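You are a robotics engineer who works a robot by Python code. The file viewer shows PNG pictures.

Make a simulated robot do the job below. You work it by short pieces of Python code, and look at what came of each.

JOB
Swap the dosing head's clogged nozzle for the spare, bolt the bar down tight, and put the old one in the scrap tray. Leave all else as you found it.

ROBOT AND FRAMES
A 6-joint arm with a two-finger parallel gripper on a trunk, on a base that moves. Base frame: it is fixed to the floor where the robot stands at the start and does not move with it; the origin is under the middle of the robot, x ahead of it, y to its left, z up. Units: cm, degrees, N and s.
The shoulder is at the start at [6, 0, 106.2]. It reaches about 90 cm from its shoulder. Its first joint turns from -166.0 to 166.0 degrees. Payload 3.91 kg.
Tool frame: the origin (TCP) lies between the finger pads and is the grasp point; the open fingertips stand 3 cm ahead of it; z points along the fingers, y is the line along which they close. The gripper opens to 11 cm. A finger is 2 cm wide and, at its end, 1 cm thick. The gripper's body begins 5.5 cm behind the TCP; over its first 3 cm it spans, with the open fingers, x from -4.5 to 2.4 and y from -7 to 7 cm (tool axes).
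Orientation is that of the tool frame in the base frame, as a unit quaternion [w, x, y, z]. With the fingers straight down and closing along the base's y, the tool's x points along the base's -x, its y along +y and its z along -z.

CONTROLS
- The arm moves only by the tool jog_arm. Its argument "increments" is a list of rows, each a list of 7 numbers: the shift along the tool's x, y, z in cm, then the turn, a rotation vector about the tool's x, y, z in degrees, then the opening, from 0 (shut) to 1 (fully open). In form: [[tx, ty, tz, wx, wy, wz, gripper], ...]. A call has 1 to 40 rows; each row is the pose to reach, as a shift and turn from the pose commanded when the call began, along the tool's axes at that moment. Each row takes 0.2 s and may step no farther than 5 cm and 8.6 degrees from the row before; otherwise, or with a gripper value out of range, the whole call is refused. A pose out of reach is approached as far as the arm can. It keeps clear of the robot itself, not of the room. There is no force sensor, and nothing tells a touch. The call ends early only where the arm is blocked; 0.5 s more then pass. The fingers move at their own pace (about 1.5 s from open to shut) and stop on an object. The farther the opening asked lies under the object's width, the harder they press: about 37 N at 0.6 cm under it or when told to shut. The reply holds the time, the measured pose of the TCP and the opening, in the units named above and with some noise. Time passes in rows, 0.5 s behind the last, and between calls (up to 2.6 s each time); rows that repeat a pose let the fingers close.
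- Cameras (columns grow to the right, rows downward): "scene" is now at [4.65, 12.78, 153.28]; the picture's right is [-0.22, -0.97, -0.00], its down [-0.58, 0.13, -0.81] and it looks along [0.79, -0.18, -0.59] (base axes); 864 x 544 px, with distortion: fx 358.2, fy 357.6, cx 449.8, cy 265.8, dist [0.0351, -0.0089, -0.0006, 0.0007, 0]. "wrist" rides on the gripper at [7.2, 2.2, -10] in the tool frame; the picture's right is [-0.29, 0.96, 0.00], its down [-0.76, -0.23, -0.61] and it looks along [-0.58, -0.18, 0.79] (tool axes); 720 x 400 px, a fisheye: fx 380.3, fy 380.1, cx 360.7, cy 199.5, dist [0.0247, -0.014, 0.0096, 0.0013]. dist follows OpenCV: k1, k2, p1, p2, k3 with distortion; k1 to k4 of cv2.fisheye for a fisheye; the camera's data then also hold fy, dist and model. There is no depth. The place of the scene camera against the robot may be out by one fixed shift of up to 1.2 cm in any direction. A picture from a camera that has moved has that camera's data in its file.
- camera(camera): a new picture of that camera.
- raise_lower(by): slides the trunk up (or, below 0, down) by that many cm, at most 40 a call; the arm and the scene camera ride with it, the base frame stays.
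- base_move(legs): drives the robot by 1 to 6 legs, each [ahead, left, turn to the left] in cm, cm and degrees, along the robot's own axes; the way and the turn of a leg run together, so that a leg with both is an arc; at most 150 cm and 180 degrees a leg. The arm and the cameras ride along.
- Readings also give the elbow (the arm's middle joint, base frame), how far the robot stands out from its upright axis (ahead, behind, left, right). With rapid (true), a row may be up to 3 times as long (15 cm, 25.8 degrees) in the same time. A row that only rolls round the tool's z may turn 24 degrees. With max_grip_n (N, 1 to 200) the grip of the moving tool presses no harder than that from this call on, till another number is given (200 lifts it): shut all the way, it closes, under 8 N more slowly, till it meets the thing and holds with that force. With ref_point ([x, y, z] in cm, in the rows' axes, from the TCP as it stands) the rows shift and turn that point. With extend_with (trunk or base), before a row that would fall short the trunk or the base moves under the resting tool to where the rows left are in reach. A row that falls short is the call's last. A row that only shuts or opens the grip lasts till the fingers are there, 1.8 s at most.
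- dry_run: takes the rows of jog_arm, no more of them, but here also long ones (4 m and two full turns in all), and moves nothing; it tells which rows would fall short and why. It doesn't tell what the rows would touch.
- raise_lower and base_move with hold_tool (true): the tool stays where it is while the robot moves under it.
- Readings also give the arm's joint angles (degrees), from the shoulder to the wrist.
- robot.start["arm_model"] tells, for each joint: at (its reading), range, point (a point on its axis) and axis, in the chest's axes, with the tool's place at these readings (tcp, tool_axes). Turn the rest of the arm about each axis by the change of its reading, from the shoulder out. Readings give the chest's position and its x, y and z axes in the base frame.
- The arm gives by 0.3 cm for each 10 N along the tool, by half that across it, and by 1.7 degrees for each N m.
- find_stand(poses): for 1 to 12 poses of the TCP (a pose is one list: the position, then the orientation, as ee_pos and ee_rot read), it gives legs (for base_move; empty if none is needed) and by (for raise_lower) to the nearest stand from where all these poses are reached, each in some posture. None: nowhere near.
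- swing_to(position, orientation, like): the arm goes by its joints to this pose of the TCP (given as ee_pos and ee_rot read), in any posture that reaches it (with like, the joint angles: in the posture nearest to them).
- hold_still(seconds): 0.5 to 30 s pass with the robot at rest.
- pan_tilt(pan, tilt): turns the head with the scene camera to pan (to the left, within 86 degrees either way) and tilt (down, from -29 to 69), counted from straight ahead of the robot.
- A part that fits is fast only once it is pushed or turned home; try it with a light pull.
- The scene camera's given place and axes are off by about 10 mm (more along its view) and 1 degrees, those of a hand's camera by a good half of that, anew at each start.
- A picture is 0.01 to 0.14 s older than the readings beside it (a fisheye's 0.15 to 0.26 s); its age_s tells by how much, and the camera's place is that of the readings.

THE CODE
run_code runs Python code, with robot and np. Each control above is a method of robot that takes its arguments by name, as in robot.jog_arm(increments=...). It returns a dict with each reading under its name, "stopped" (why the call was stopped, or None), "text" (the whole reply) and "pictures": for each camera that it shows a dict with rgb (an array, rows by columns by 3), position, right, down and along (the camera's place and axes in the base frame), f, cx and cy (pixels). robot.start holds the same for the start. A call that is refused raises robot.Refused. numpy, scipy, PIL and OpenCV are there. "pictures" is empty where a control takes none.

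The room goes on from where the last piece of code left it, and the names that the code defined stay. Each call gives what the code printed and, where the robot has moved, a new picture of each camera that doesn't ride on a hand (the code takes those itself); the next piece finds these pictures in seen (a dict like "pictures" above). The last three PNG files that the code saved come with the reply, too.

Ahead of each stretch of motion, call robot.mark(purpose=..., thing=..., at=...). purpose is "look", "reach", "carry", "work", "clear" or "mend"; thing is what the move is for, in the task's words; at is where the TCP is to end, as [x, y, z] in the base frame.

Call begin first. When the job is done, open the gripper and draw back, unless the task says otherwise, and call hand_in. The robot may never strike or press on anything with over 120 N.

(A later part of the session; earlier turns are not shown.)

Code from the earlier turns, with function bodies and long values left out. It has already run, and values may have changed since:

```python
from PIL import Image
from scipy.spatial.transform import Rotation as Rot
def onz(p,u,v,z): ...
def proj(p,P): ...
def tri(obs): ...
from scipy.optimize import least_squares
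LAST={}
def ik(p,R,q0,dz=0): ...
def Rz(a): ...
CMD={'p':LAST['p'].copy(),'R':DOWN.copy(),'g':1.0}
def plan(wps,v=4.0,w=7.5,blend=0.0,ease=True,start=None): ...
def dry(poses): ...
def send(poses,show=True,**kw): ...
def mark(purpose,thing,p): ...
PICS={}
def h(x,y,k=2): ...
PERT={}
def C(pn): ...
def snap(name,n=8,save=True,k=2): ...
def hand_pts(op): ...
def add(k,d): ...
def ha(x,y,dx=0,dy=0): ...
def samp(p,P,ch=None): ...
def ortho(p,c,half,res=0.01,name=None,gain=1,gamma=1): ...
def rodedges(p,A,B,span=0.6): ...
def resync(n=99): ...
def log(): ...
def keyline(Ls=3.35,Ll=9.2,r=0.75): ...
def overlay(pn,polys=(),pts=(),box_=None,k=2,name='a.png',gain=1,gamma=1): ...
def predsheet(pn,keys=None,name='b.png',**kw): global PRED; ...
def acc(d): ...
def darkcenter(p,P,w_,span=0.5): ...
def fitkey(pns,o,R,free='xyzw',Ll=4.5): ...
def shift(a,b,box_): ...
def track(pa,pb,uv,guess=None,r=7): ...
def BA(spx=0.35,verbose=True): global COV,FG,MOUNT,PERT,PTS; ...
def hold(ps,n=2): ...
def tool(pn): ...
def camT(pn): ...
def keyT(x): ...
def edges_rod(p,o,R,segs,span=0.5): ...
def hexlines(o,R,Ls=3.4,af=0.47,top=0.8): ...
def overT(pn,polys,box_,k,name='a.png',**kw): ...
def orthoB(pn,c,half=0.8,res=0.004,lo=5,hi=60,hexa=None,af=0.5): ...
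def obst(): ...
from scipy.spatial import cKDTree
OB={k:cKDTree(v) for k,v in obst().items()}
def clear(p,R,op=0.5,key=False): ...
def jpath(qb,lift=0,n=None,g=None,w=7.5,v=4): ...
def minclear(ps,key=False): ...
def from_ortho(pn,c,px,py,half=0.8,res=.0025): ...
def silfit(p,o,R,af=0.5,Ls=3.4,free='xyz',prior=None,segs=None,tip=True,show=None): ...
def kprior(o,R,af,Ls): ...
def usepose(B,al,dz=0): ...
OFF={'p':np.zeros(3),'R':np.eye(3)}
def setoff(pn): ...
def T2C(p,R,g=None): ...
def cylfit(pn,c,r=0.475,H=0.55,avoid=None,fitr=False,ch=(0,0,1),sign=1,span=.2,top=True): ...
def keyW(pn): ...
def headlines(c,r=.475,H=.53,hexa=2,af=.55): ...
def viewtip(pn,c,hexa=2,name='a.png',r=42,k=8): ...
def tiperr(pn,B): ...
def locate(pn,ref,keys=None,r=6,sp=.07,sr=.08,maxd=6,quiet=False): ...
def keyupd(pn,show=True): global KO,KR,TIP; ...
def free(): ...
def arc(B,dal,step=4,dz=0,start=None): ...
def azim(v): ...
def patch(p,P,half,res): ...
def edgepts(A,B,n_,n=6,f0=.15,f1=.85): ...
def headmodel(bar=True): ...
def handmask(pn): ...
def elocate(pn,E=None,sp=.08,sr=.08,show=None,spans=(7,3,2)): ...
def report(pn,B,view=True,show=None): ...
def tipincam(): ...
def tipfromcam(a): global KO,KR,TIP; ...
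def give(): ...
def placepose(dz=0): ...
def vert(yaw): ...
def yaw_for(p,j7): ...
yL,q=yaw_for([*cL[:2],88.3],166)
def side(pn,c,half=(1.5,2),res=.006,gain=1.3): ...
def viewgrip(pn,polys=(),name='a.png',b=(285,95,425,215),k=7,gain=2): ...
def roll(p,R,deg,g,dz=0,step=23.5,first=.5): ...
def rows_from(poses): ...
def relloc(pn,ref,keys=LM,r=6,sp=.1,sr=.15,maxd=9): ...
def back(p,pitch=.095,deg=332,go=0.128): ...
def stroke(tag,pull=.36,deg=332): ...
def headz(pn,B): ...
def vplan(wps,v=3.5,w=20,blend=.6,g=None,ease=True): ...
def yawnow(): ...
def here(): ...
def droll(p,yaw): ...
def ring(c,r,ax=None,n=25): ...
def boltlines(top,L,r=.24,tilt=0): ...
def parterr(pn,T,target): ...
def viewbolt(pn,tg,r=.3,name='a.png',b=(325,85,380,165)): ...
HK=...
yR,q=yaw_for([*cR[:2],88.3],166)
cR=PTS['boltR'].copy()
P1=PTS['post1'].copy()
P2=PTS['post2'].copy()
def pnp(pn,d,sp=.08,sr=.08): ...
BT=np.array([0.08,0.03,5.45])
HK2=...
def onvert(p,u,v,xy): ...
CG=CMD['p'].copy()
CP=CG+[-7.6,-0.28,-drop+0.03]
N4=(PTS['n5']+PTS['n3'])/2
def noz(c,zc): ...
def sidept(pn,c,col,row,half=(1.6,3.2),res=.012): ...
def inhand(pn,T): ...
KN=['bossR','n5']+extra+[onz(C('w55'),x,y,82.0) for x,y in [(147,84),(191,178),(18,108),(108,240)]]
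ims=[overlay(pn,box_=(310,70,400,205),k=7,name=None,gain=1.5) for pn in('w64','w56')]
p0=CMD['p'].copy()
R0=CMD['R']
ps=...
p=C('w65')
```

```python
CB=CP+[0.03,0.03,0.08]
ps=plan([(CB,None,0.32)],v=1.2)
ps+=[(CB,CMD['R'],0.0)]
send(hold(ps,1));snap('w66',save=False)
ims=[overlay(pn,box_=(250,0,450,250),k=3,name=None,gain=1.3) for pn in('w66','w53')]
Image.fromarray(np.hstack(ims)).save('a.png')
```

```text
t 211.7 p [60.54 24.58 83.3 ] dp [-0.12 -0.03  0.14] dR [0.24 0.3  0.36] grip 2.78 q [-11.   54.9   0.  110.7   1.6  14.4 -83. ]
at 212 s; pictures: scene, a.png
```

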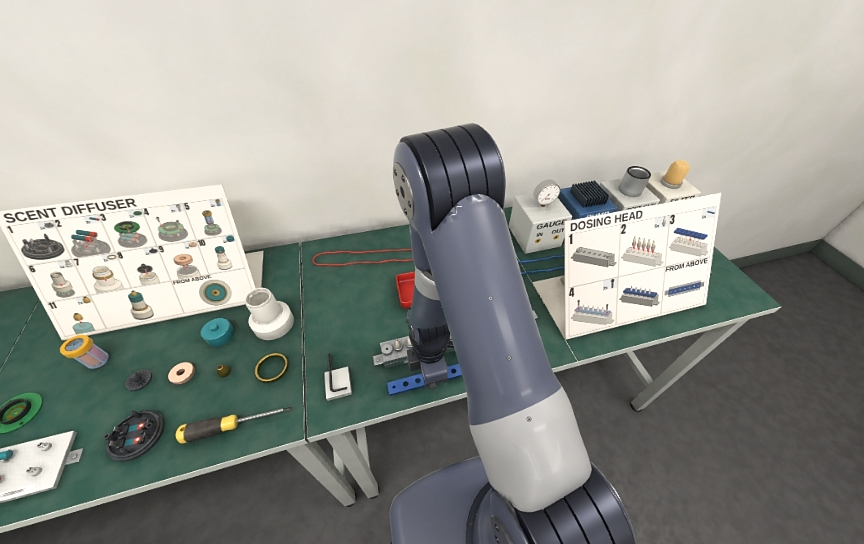

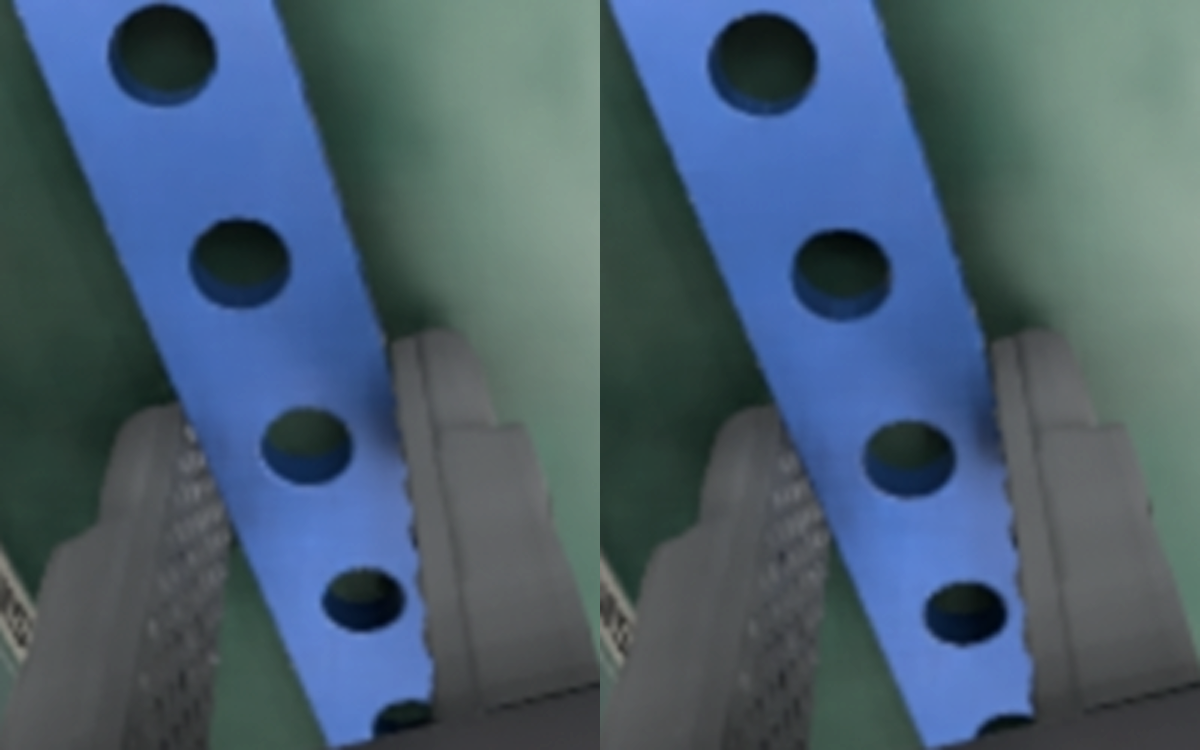

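```python
def barfit(pn,x0=None,rh=.63):
    """bar's top face in the tool frame: centre x,y,z and small turns"""
    p=camT(pn);x=np.array(x0 if x0 is not None else [0,0,2.3,0,0,0,rh],float)
    an=np.radians(np.arange(0,360,15))
    def model(x):
        R=Rot.from_rotvec(np.radians(x[3:6])).as_matrix();P=[];N=[]
        for d in(5.6,2.8,0,-2.8):
            for a in an:
                n=np.array([np.cos(a),np.sin(a),0]);P.append(x[:3]+R@(np.array([d,0,0])+x[6]*n));N.append(R@n)
        for d in np.arange(1.8,6.5,.3):
            for s in(1,-1):
                P.append(x[:3]+R@np.array([d,s*1.385,0]));N.append(R@np.array([0,-s,0]))
        return np.array(P),np.array(N)
    span=.3
    for it in range(4):
        P,N=model(x);ts=np.linspace(-span,span,81);Q=[];W=[]
        for k,(a,n) in enumerate(zip(P,N)):
            ch=(0,0,1) if k<96 else (-1,0,1)
            g=np.gradient(samp(p,a+ts[:,None]*n,ch));i=g.argmax();Q.append(proj(p,a+ts[i]*n)[0]);W.append(float(2<i<78 and g[i]>.2 and 2<Q[-1][1]<225))
        Q=np.array(Q);W=np.array(W);n2=proj(p,P+.01*N)-proj(p,P);t2=proj(p,P+.01*np.cross(N,[0,0,1]))-proj(p,P);n2=np.c_[t2[:,1],-t2[:,0]];n2/=np.linalg.norm(n2,axis=1)[:,None]
        o=least_squares(lambda x:np.r_[((proj(p,model(x)[0])-Q)*n2).sum(1)*W/.25,x[3]/1.0],x,loss='cauchy');x=o.x;span=max(.1,span*.6)
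    print(pn,x.round(3),int(W.sum()),round(float(np.median(np.abs(o.fun[:-1][W>0]))*.25),3));return x
bf={pn:barfit(pn) for pn in['w51','w52','w53','w66']}
```

```text
w51 [-0.049  0.04   2.129  0.621  1.143  0.169  0.651] 96 0.28
w52 [-0.059  0.017  2.195 -0.055  0.529  0.073  0.626] 125 0.198
w53 [-0.055  0.018  2.184  0.419  0.647  0.073  0.617] 126 0.204
w66 [0.02  0.015 2.405 0.144 0.949 0.052 0.619] 123 0.204
at 212 s; pictures: none, as the robot has not moved
```

```python
CG2=CG+[0,0.08,0.21]
mark('carry','bar',CG2)
p0=CMD['p'].copy()
ps=plan([(p0+[0,0,1.5],None,0,1.2),((p0[0]+.5,p0[1],92.3),None,0,3),((CG2[0],CG2[1],92.3),None,0,3),((CG2[0],CG2[1],91.2),None,0,1.0),(CG2+[0,0,2.2],None,0,0.9)],blend=.5)
print(np.round([p[0] for p in ps],2))
send(hold(ps,2));snap('w67')
bf['w67']=barfit('w67',bf['w66'])
```

```text
[[60.66 24.61 83.46]
 [60.67 24.61 84.39]
 [60.8  24.61 86.77]
 [60.99 24.61 89.72]
 [61.76 24.64 92.05]
 [64.47 24.76 92.3 ]
 [67.31 24.9  92.26]
 [68.23 24.94 91.59]
 [68.23 24.94 90.66]
 [68.23 24.94 90.01]
 [68.23 24.94 89.79]]
t 214.4 p [68.15 25.06 89.88] dp [-0.09  0.12  0.09] dR [-0.05  0.16 -0.26] grip 2.78 q [ -9.8  48.2   0.   98.8   0.3  32.8 -82.5]
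w67 [0.029 0.028 2.387 0.26  1.12  0.078 0.626] 122 0.252
at 214 s; pictures: scene, w67.png
```

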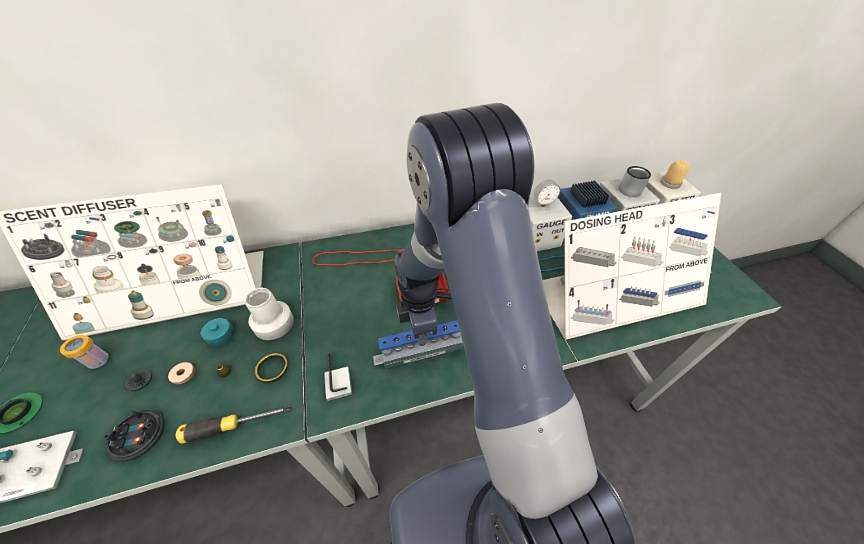

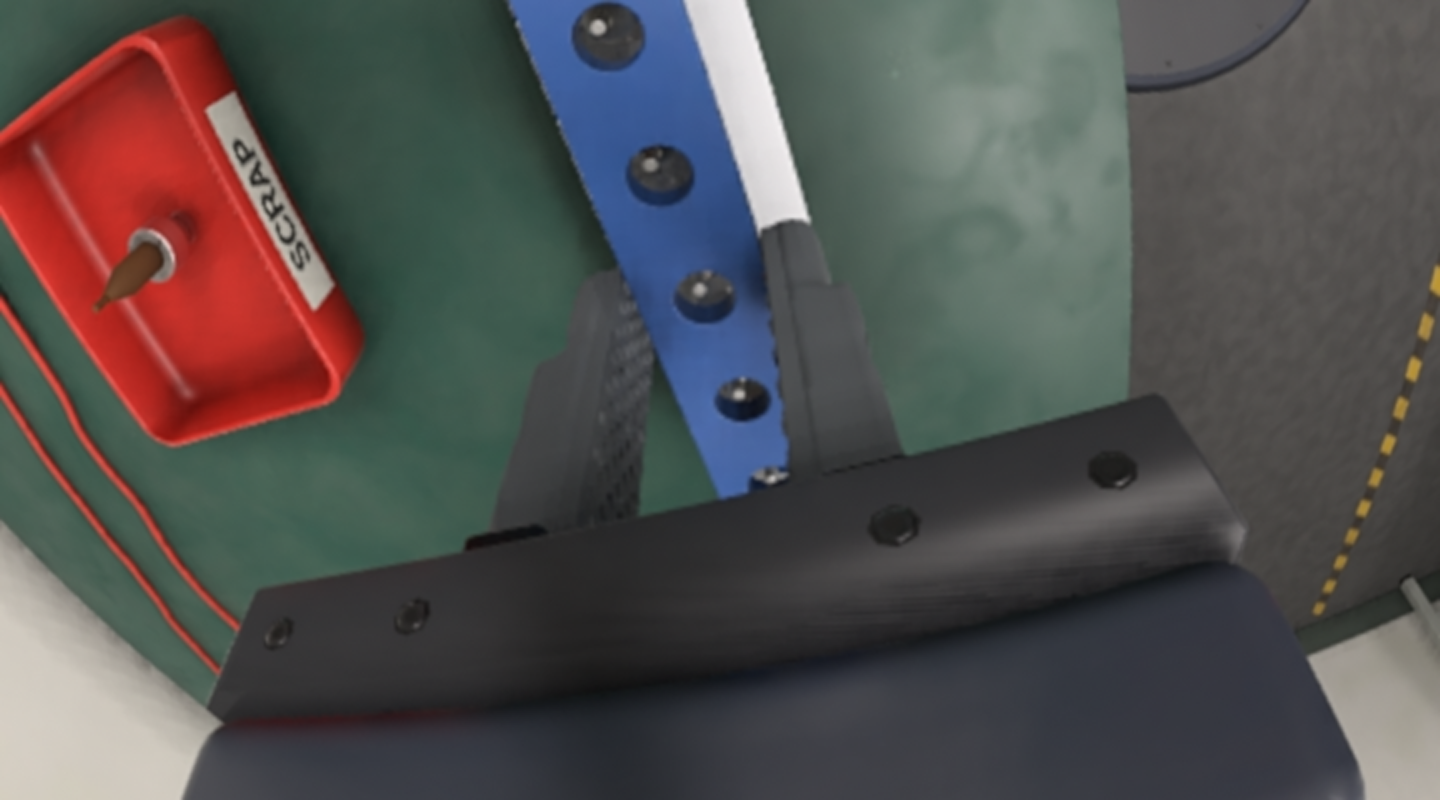

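```python
ims=[overlay(pn,box_=(270,0,400,225),k=5,name=None,gain=1.6) for pn in('w67','w52')]
Image.fromarray(np.hstack(ims)).save('a.png')
def blob(pn,uv,r=4):
    im=PICS[pn]['rgb'].astype(float)[...,0];u,v=np.round(uv).astype(int);s=im[v-r:v+r+1,u-r:u+r+1];w=np.clip(s-(s.max()*.55+s.min()*.45),0,None);Y,X=np.mgrid[v-r:v+r+1,u-r:u+r+1];return np.array([(w*X).sum(),(w*Y).sum()])/w.sum()
tips=[blob('w67',h(x,y)) for x,y in[(598,27),(650,164),(699,289),(739,397)]]
print(np.round(tips,1))
pT=camT('w67');x=bf['w67'];R=Rot.from_rotvec(np.radians(x[3:6])).as_matrix()
for zt in(2.4,2.5,2.6):
    print(zt,[(onz(pT,*t,zt)-(x[:3]+R@[d,0,0]))[:2].round(2) for t,d in zip(tips,(5.6,2.8,0,-2.8))])
```

```text
[[298.6  13.1]
 [324.7  81.8]
 [349.4 144.1]
 [369.1 196.8]]
2.4 [array([ 0.21, -0.13]), array([ 0.27, -0.11]), array([ 0.24, -0.05]), array([ 0.21, -0.03])]
2.5 [array([ 0.2 , -0.15]), array([ 0.23, -0.13]), array([ 0.18, -0.07]), array([ 0.14, -0.04])]
2.6 [array([ 0.18, -0.17]), array([ 0.2 , -0.15]), array([ 0.13, -0.09]), array([ 0.06, -0.06])]
at 214 s; pictures: a.png
```

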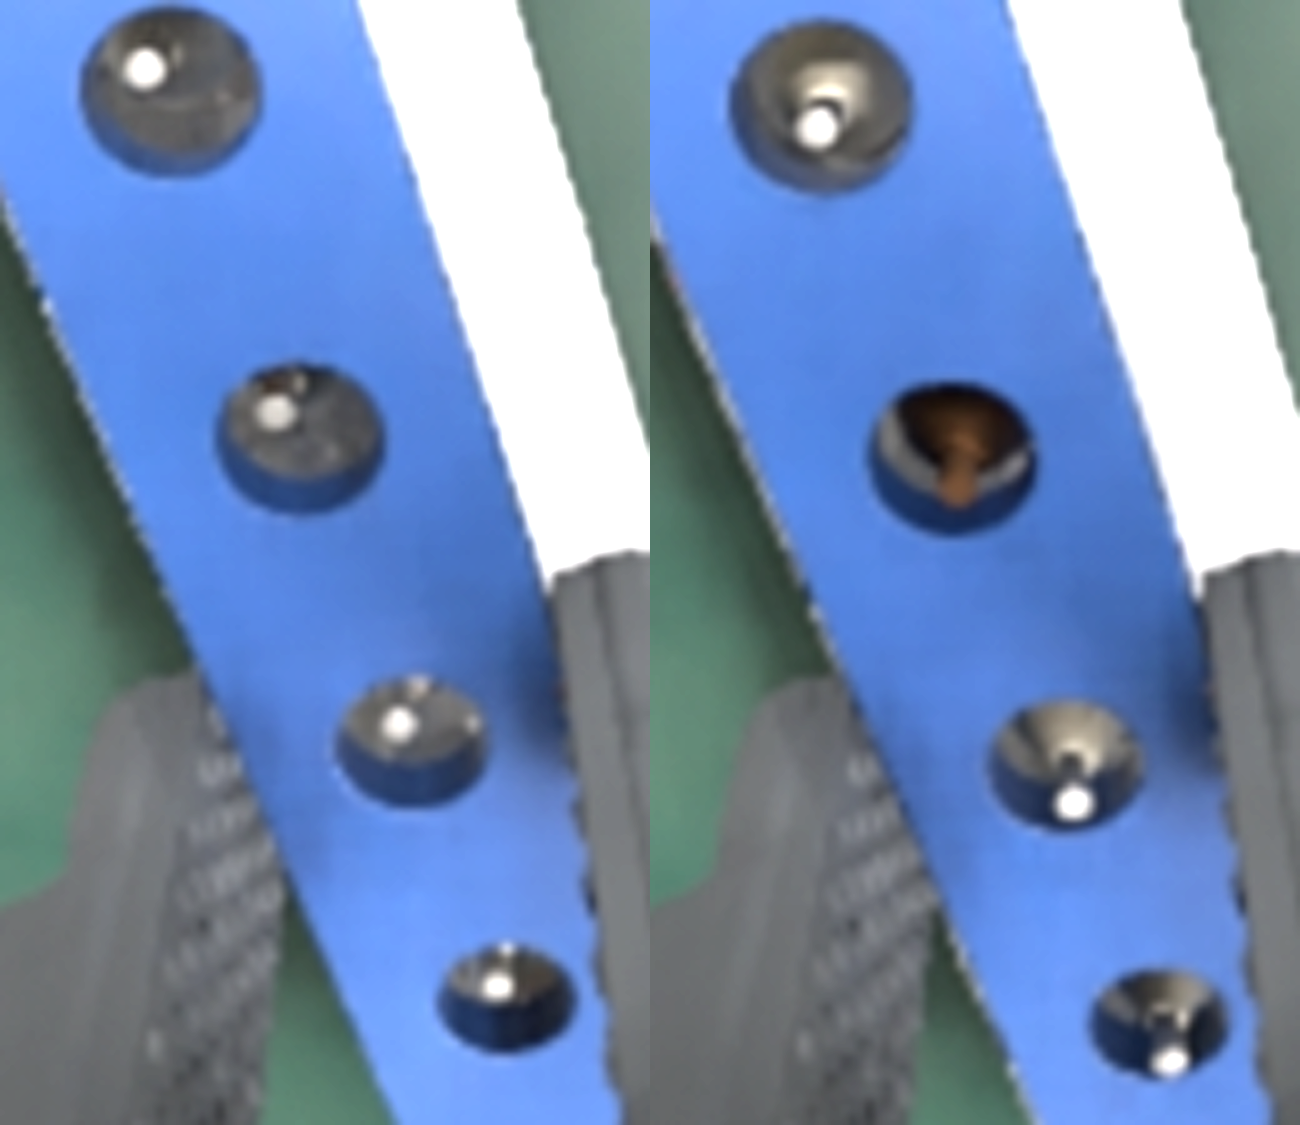

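```python
R1=Rz(0.5)@CMD['R']
pf=CG2+[0.06,-0.17,-0.08]
ps=plan([(pf+[0,0,1.75],R1,0,.5),(pf,R1,0,.5)],blend=.3)
send(hold(ps,2));snap('w68',save=False)
bf['w68']=barfit('w68',bf['w67'])
ims=[overlay(pn,box_=(230,0,430,250),k=4,name=None,gain=1.3) for pn in('w68','w51')]
Image.fromarray(np.hstack(ims)).save('a.png')
```

```text
t 216.3 p [68.25 24.76 87.57] dp [-0.05 -0.01  0.06] dR [ 0.02  0.01 -0.25] grip 2.78 q [ -9.4  51.6   0.   98.1   0.4  30.2 -83.5]
w68 [ 0.042  0.045  2.398  4.689  0.01  -0.134  0.66 ] 94 0.302
at 216 s; pictures: scene, a.png
```

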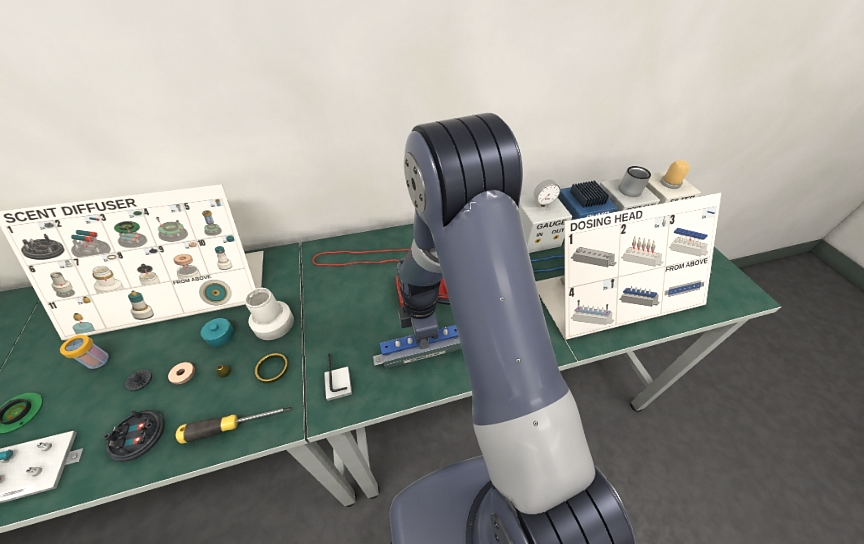

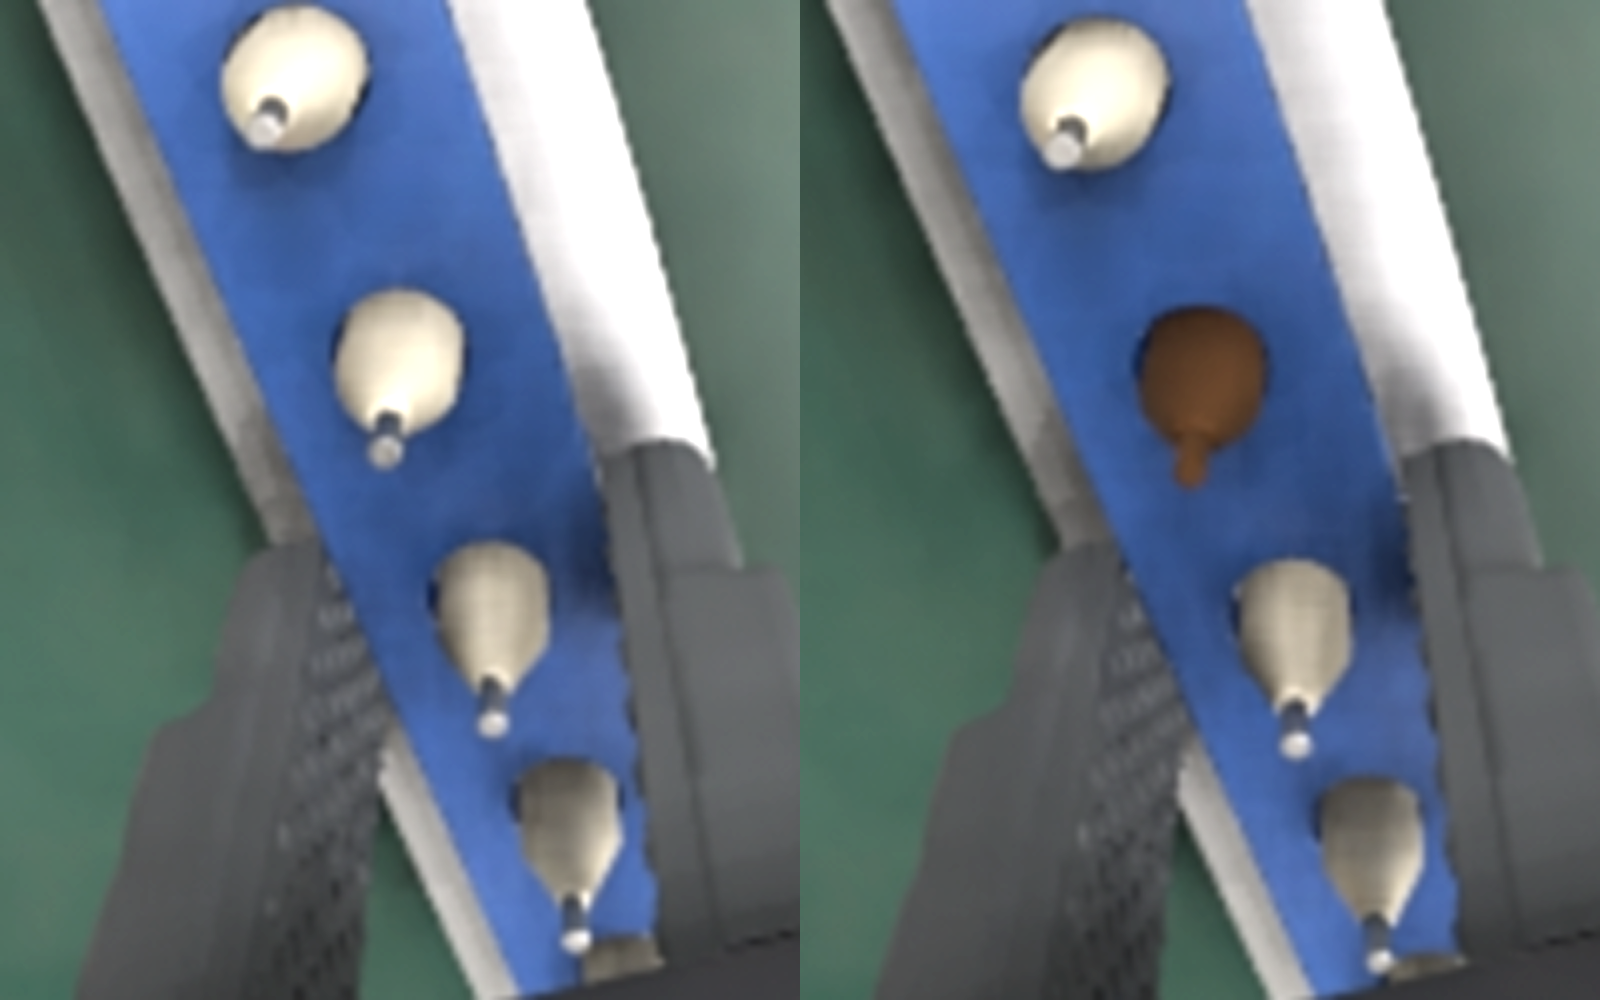

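```python
for pn in ['w33','w34','w35','w36','w37','w38','w39','w40','w41','w42','w43','w44','w45','w46','w47','w48','w49','w50']:
    tp,tR=tool(pn);print(pn,tp.round(2),PICS[pn]['cp'].round(2),round(azim(-tR[:,0]),1),pn in PERT)
print(BT,HK,HK2,yL,yR)
Image.fromarray(np.vstack([np.hstack([PICS[a]['rgb'] for a in r]) for r in(('w44','w45'),('w46','w47'),('w48','w49'))]).astype(np.uint8)).save('a.png')
```

```text
w33 [67.92 32.93 90.28] [67.87 32.97 90.3 ] 213.9 True
w34 [67.77 32.91 88.21] [67.88 33.01 88.25] 213.7 True
w35 [67.76 33.07 88.21] [67.88 33.01 88.33] 186.3 False
w36 [67.84 32.93 88.18] [67.88 33.01 88.33] 213.6 True
w37 [67.91 32.96 88.56] [67.88 33.01 88.62] 213.8 True
w38 [68.   32.85 89.07] [67.88 33.01 88.98] 186.1 False
w39 [72.16 -2.95 88.61] [72.06 -2.82 88.51] 270.2 True
w40 [71.91 -2.8  87.98] [71.96 -2.78 87.75] 270.2 True
w41 [72.04 -2.86 87.42] [72.06 -2.81 87.35] 270.1 True
w42 [72.08 -2.83 86.67] [72.06 -2.81 86.55] 270.1 True
w43 [72.08 -2.83 86.56] [72.06 -2.81 86.55] 270.2 True
w44 [68.46 16.68 89.9 ] [68.52 16.67 90.02] 191.9 True
w45 [68.49 16.73 89.06] [68.59 16.62 89.05] 163.8 False
w46 [72.04  0.34 88.33] [72.03  0.36 88.4 ] 125.3 True
w47 [72.02  0.4  87.95] [71.93  0.45 87.95] 125.3 True
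w48 [71.87  0.34 87.52] [71.85  0.46 87.4 ] 125.3 True
w49 [71.9   0.41 86.32] [71.89  0.52 86.4 ] 125.3 True
w50 [68.28 24.76 91.35] [68.28 24.82 91.28] 92.1 True
[0.08 0.03 5.45] ['post1', 'hFR', 'hBR', array([68.84775091,  3.19242582, 81.        ]), array([68.98741276,  0.49747735, 81.        ]), array([69.18566989, -1.47192261, 81.        ]), array([ 56.9812426 , -10.64302611,  80.06      ]), array([81.89418568, -9.87569611, 80.1       ])] ['hFR', 'hBR', array([69.1366155 , -1.34300056, 81.        ]), array([69.11881518,  0.8108841 , 81.        ]), array([69.68104634, -3.65719905, 81.        ]), array([ 56.99591903, -10.7810621 ,  80.06      ]), array([90.73214646,  2.43403121, 80.3       ]), array([86.23131326,  2.59332206, 80.3       ])] -146.11921546547228 -168.23857844374967
at 216 s; pictures: a.png
```

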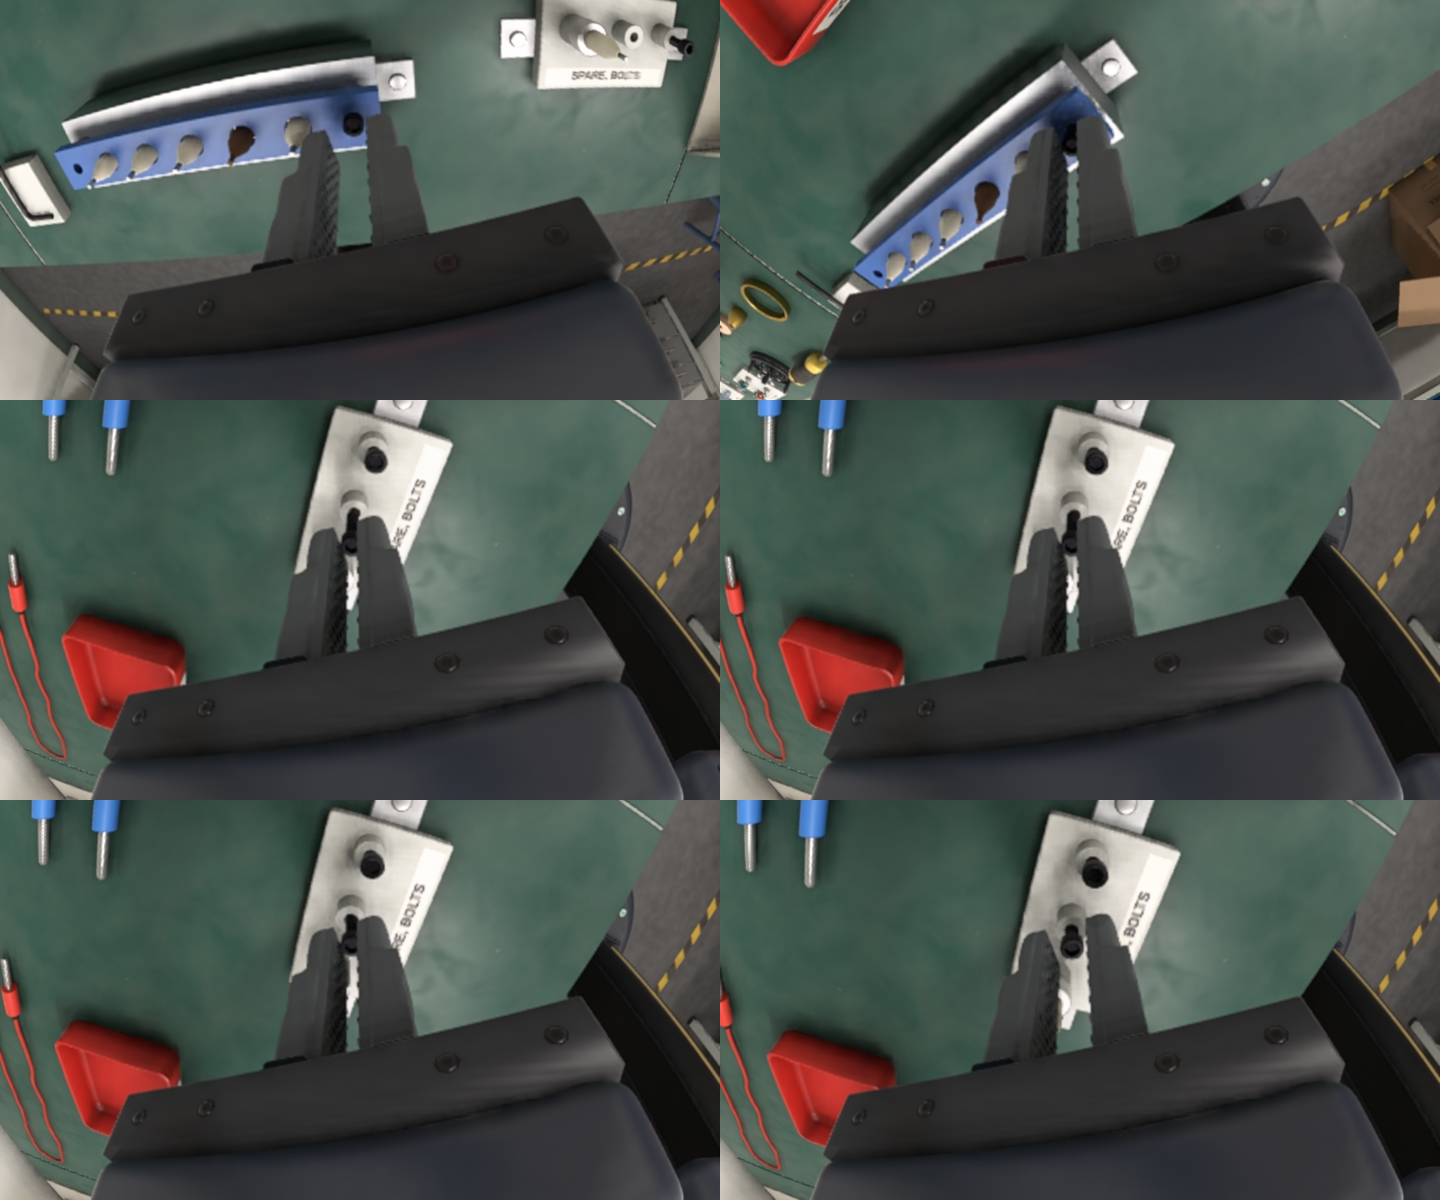

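```python
OB['bar']=cKDTree(OB['bar'].data+np.array([68.23-60.63,24.81-24.54,85.1-80.77])) if 'cKDTree' in globals() else OB['bar']
OB.pop('spare',None)
print(OB['bar'].data.min(0),OB['bar'].data.max(0))
for pn in('w60','w61'):
    PERT.pop(pn,None)
    cylfit(pn,np.array([71.96,0.40,83.75]),ch=(1,1,1),span=.3)
mark('clear','bar',(CMD['p'][0],CMD['p'][1],91.3))
p0=CMD['p'].copy();R0=CMD['R']
pre=[(p0,R0,0.30),(p0+[0,0,.4],R0,0.32)]
R125=OFF['R']@vert(125.3)
ps=pre+plan([((p0[0],p0[1],91.6),None,0.32,2.5),((71.98,0.8,91.2),R125,0.2,4.2),((71.98,0.42,88.0),R125,0.2,2.2)],blend=.6,start=pre[-1])
print(np.round([p[0] for p in ps],2));print(minclear(ps[4:]))
```

```text
[66.46634773 15.26325936 84.4       ] [69.99365227 34.35674064 85.1       ]
w60 cyl [72.005  0.551 83.75 ] r 0.474 n 37 rms 0.027
w61 cyl [71.839  0.487 83.75 ] r 0.476 n 35 rms 0.023
[[68.29 24.77 87.51]
 [68.29 24.77 87.91]
 [68.29 24.77 88.51]
 [68.3  24.73 90.27]
 [68.59 22.83 91.53]
 [69.2  18.86 91.5 ]
 [69.82 14.82 91.43]
 [70.45 10.77 91.37]
 [71.07  6.73 91.3 ]
 [71.68  2.75 91.2 ]
 [71.97  0.7  90.05]
 [71.98  0.48 88.52]
 [71.98  0.42 88.  ]]
{'fing': ('noz', 1.5), 'body': ('card', 4.4), 'back': ('card', 3.1), 'cam': ('card', 2.7)}
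at 216 s; pictures: none, as the robot has not moved
```

```python
send(ps[:5],show=False)
mark('reach','bolt',(71.96,0.45,86.3))
send(hold(ps[5:],2));snap('w69')
print(relloc('w69','w46',HK2),tool('w69')[0].round(3))
c=cylfit('w69',np.array([71.96,0.48,83.75]),ch=(1,1,1),span=.3)
c2=cylfit('w69',np.array([72.08,-3.0,83.75]),ch=(1,1,1),span=.3)
overlay('w69',[ring(c,.475),ring(c-[0,0,.55],.475),ring(P1,.3),ring(P1,.75),ring(c2,.475),ring(P2,.3),ring(P2,.75)],box_=(320,20,420,160),k=7,gamma=.7);
```

```text
t 220.2 p [72.08  0.21 87.96] dp [ 0.1  -0.21 -0.04] dR [-0.05  0.08 -0.17] grip 2.24 q [  21.7   56.4    0.    84.     0.3   39.5 -147.3]
(6, 0.04298097266606504) [72.082  0.27  87.957]
w69 cyl [71.912  0.495 83.75 ] r 0.475 n 33 rms 0.012
w69 cyl [72.066 -2.801 83.75 ] r 0.475 n 36 rms 0.026
at 220 s; pictures: scene, w69.png, a.png
```

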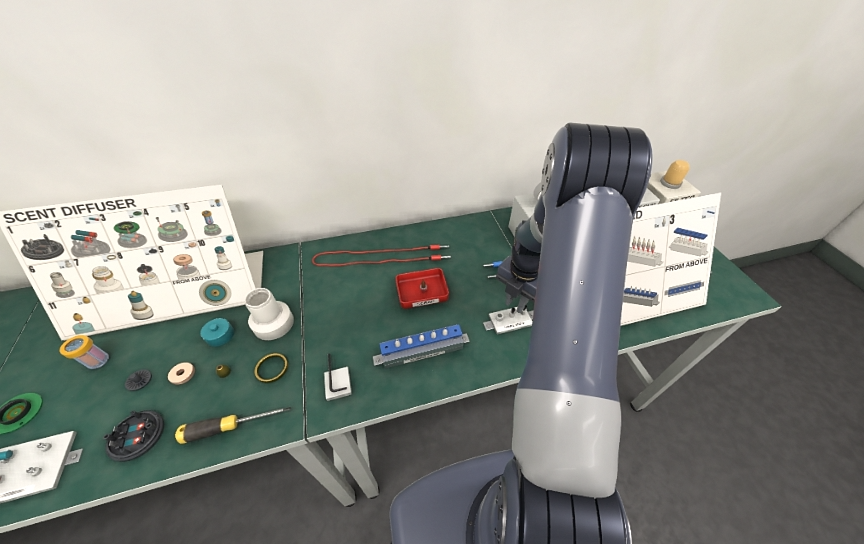

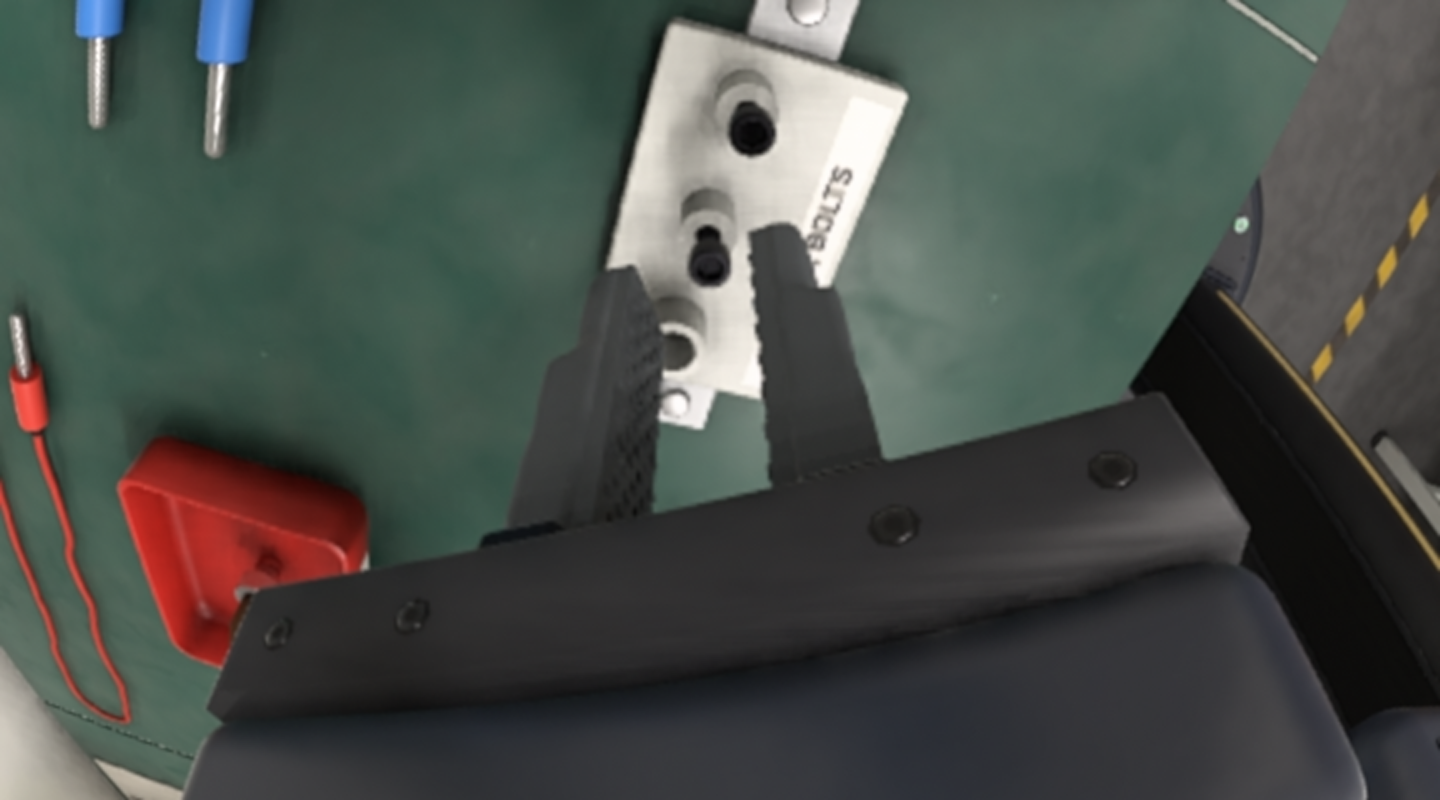

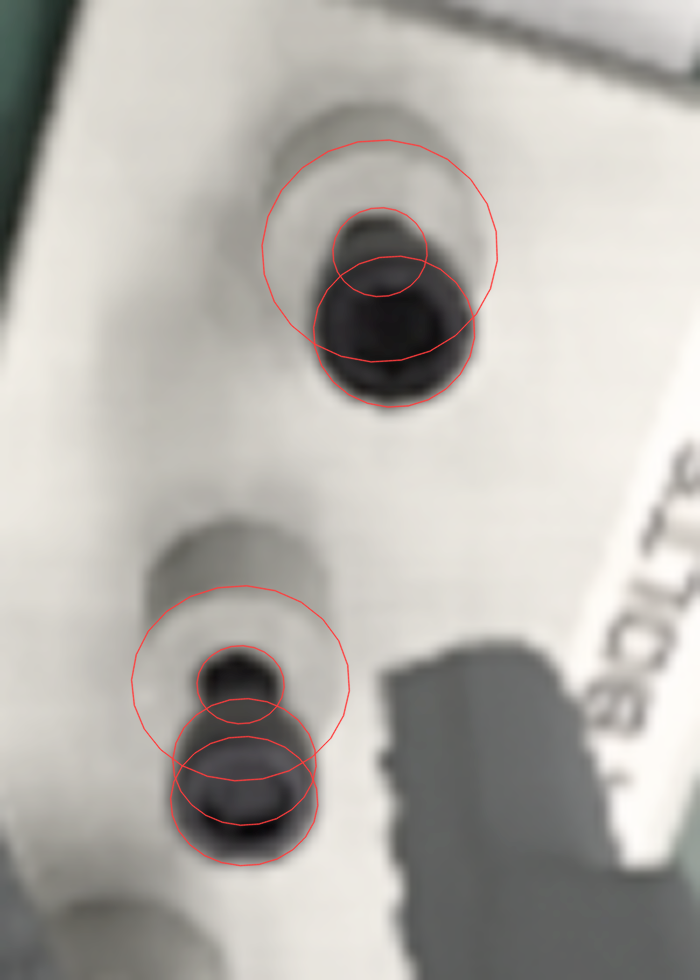

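```python
def headray(pn,c,**k):
    c=cylfit(pn,np.array(c,float),ch=(1,1,1),span=.25,**k);return (C(pn),*proj(C(pn),c)[0])
o=[headray('w43',[72.08,-3.0,83.75]),headray('w44',[72.08,-2.95,83.75]),headray('w46',[72.08,-2.85,83.75]),headray('w49',[72.08,-2.85,83.75]),headray('w69',[72.07,-2.8,83.75])]
print(tri(o));print(tri([o[0],o[4]]));print(tri([o[1],o[4]]))
ims=[side(pn,[72.08,-2.88,83.3],half=(1.2,1.6),res=.006,gain=1.5) for pn in('w43','w44','w69')]
Image.fromarray(np.hstack(ims)).save('a.png')
```

```text
w43 cyl [72.068 -2.999 83.75 ] r 0.476 n 33 rms 0.019
w44 cyl [72.059 -2.978 83.75 ] r 0.474 n 21 rms 0.024
w46 cyl [72.058 -2.808 83.75 ] r 0.475 n 34 rms 0.019
w49 cyl [72.064 -2.806 83.75 ] r 0.476 n 34 rms 0.015
w69 cyl [72.066 -2.801 83.75 ] r 0.475 n 34 rms 0.014
(array([72.09064333, -2.8588661 , 83.90910715]), [np.float64(0.047328050314672854), np.float64(0.03712505545153443), np.float64(0.01092012313598384), np.float64(0.0021370431134657398), np.float64(0.01029117538468501)])
(array([72.10567509, -2.87064126, 83.98451804]), [np.float64(0.0030257299642897782), np.float64(0.0030257299642906556)])
(array([72.08830428, -2.83901704, 83.87724666]), [np.float64(0.0022804262194071213), np.float64(0.0022804262194098582)])
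at 220 s; pictures: a.png
```

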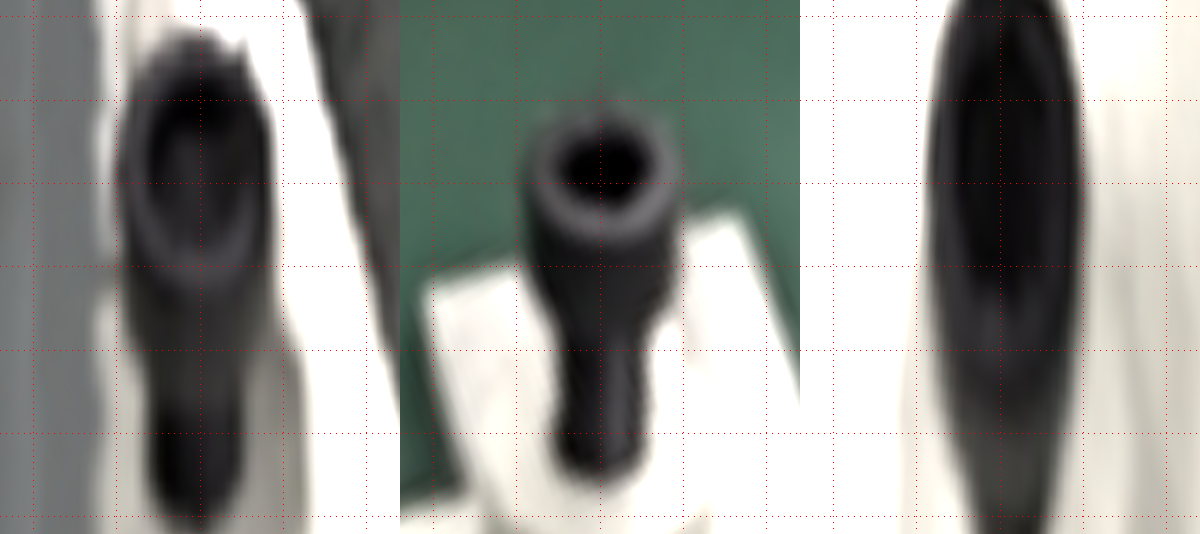

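```python
g1=np.array([71.89,0.52,86.37]);R0=CMD['R']
ps=plan([(g1,None,0.16)],v=1.2)+[(g1,R0,0.0)]
send(hold(ps,1));snap('w70',save=False)
print(relloc('w70','w49',HK2),tool('w70')[0].round(3))
viewgrip('w70');
```

```text
t 221.8 p [71.98  0.49 86.35] dp [ 0.09 -0.03 -0.02] dR [-0.04  0.31 -0.17] grip 0.87 q [  21.6   58.4    0.    83.8    0.2   37.9 -147.2]
(7, 0.05408912902461793) [71.913  0.398 86.333]
at 222 s; pictures: scene, a.png
```

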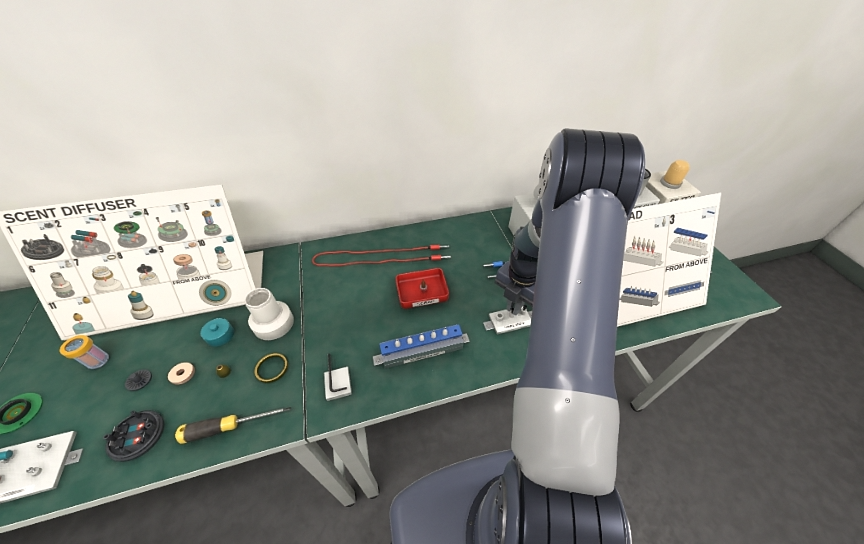

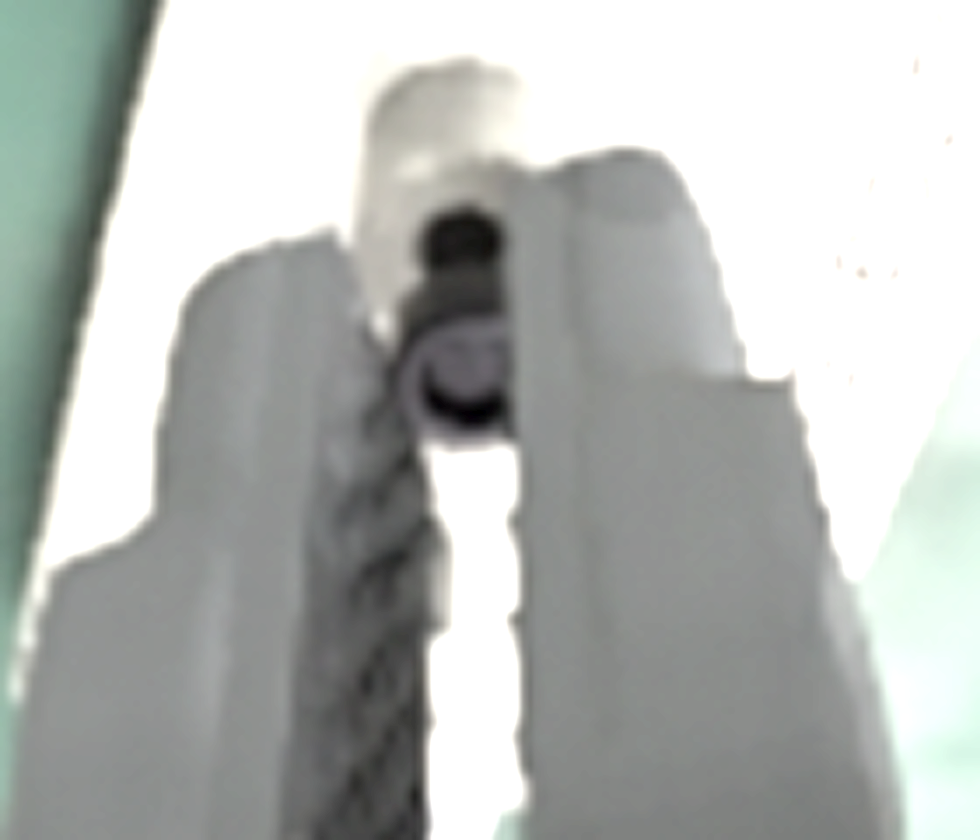

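```python
mark('carry','bolt',(cR[0],cR[1],88.5))
OFF['p']=np.array([0.0,0.06,0.03])
hp=here();tgt=np.array([cR[0],cR[1],91.15])
a=droll(tgt,yR);print(a)
ps=vplan([(hp+[0,0,2.0],0,0,1.2),(hp+[0,0,5.5],5,0,3),(tgt+[0,-.3,1.2],a,0,3.5),(tgt,a,0,1.2)],w=8,blend=.5)
print(np.round([p[0] for p in ps],2));print(minclear(ps))
print(dry(ps)[:200])
send(hold(ps,2));snap('w71')
```

```text
-293.538611936154
[[71.89  0.52 86.67]
 [71.89  0.52 87.54]
 [71.89  0.52 89.29]
 [71.87  0.6  91.59]
 [71.79  0.98 91.88]
 [71.7   1.4  91.9 ]
 [71.62  1.82 91.91]
 [71.53  2.23 91.93]
 [71.44  2.65 91.94]
 [71.35  3.07 91.95]
 [71.26  3.48 91.97]
 [71.18  3.9  91.98]
 [71.09  4.32 91.99]
 [71.    4.73 92.01]
 [70.91  5.15 92.02]
 [70.82  5.57 92.03]
 [70.74  5.99 92.05]
 [70.65  6.4  92.06]
 [70.56  6.82 92.07]
 [70.47  7.24 92.09]
 [70.38  7.65 92.1 ]
 [70.29  8.07 92.11]
 [70.21  8.49 92.13]
 [70.12  8.91 92.14]
 [70.03  9.32 92.15]
 [69.94  9.74 92.17]
 [69.85 10.16 92.18]
 [69.77 10.57 92.19]
 [69.68 10.99 92.21]
 [69.59 11.41 92.22]
 [69.5  11.83 92.23]
 [69.41 12.24 92.25]
 [69.33 12.66 92.26]
 [69.24 13.08 92.27]
 [69.15 13.49 92.29]
 [69.06 13.91 92.3 ]
 [68.97 14.33 92.31]
 [68.88 14.75 92.33]
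 [68.8  15.16 92.34]
 [68.71 15.58 92.35]
 [68.62 16.   92.37]
 [68.55 16.39 92.17]
 [68.54 16.61 91.45]
 [68.54 16.68 91.18]]
{'fing': ('noz', 1.6), 'body': ('card', 4.4), 'back': ('card', 3.1), 'cam': ('card', 1.0)}
Traceback (most recent call last):
  File "code128", line 7, in <module>
    print(dry(ps)[:200])
          ~~~^^^^
  File "code9", line 41, in dry
    return robot.dry_run(increments=rows_from(poses))['text']
           ~~~~~~~~~~~~~^^^^^^^^^^^^^^^^^^^^^^^^^^^^^
Refused: the rows must be a list of 1 to 40 entries
at 222 s; pictures: none, as the robot has not moved
```

```python
def j7at(ps):
    q=LAST['q']
    for p,R,g in ps: q,_=ik(p,R,q)
    return q
a=65.0
ps=vplan([(hp+[0,0,2.0],0,0,1.2),(hp+[0,0,5.5],3,0,3),(tgt+[0,-.3,1.2],a,0,3.5),(tgt,a,0,1.2)],w=8,blend=.5)
print(len(ps),minclear(ps),j7at(ps).round(1),LAST['q'])
print(dry(ps)[:200])
```

```text
14 {'fing': ('noz', 1.6), 'body': ('card', 4.4), 'back': ('card', 3.2), 'cam': ('card', 2.9)} [   2.    46.1    0.    99.1    0.3   34.5 -192.9] [  21.6   58.4    0.    83.8    0.2   37.9 -147.2]
would fall short: row 9, 10, 11, 12, 13, 14 (row 9: joint 6 at its end (1 is at the shoulder); short by 0.8 cm and 5.0 degrees; another posture of the arm reaches the last pose; with extend_with the r
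at 222 s; pictures: scene
```

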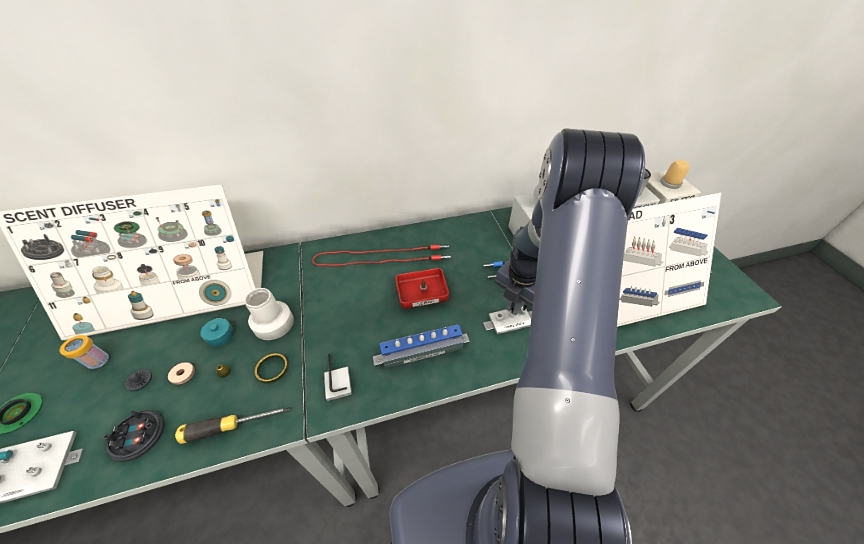

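```python
a=38.3
ps=vplan([(hp+[0,0,2.0],0,0,1.2),(hp+[0,0,5.5],0,0,3),(tgt+[0,-.3,1.2],a,0,3.5),(tgt,a,0,1.2)],w=8,blend=.5)
print(len(ps),minclear(ps),j7at(ps).round(1))
t=dry(ps);print(t[:200])
if 'would fall short' not in t:
    send(hold(ps,2));snap('w71')
```

```text
11 {'fing': ('noz', 1.5), 'body': ('card', 4.5), 'back': ('card', 3.2), 'cam': ('card', 2.6)} [   2.    46.1    0.    99.1    0.3   34.5 -166.2]
every row is in reach
t 224.6 p [68.65 16.73 91.26] dp [0.11 0.05 0.08] dR [-0.24  0.06 -0.08] grip 0.87 q [   1.7   46.1    0.    99.1   -0.2   34.6 -165.1]
at 225 s; pictures: scene, w71.png
```

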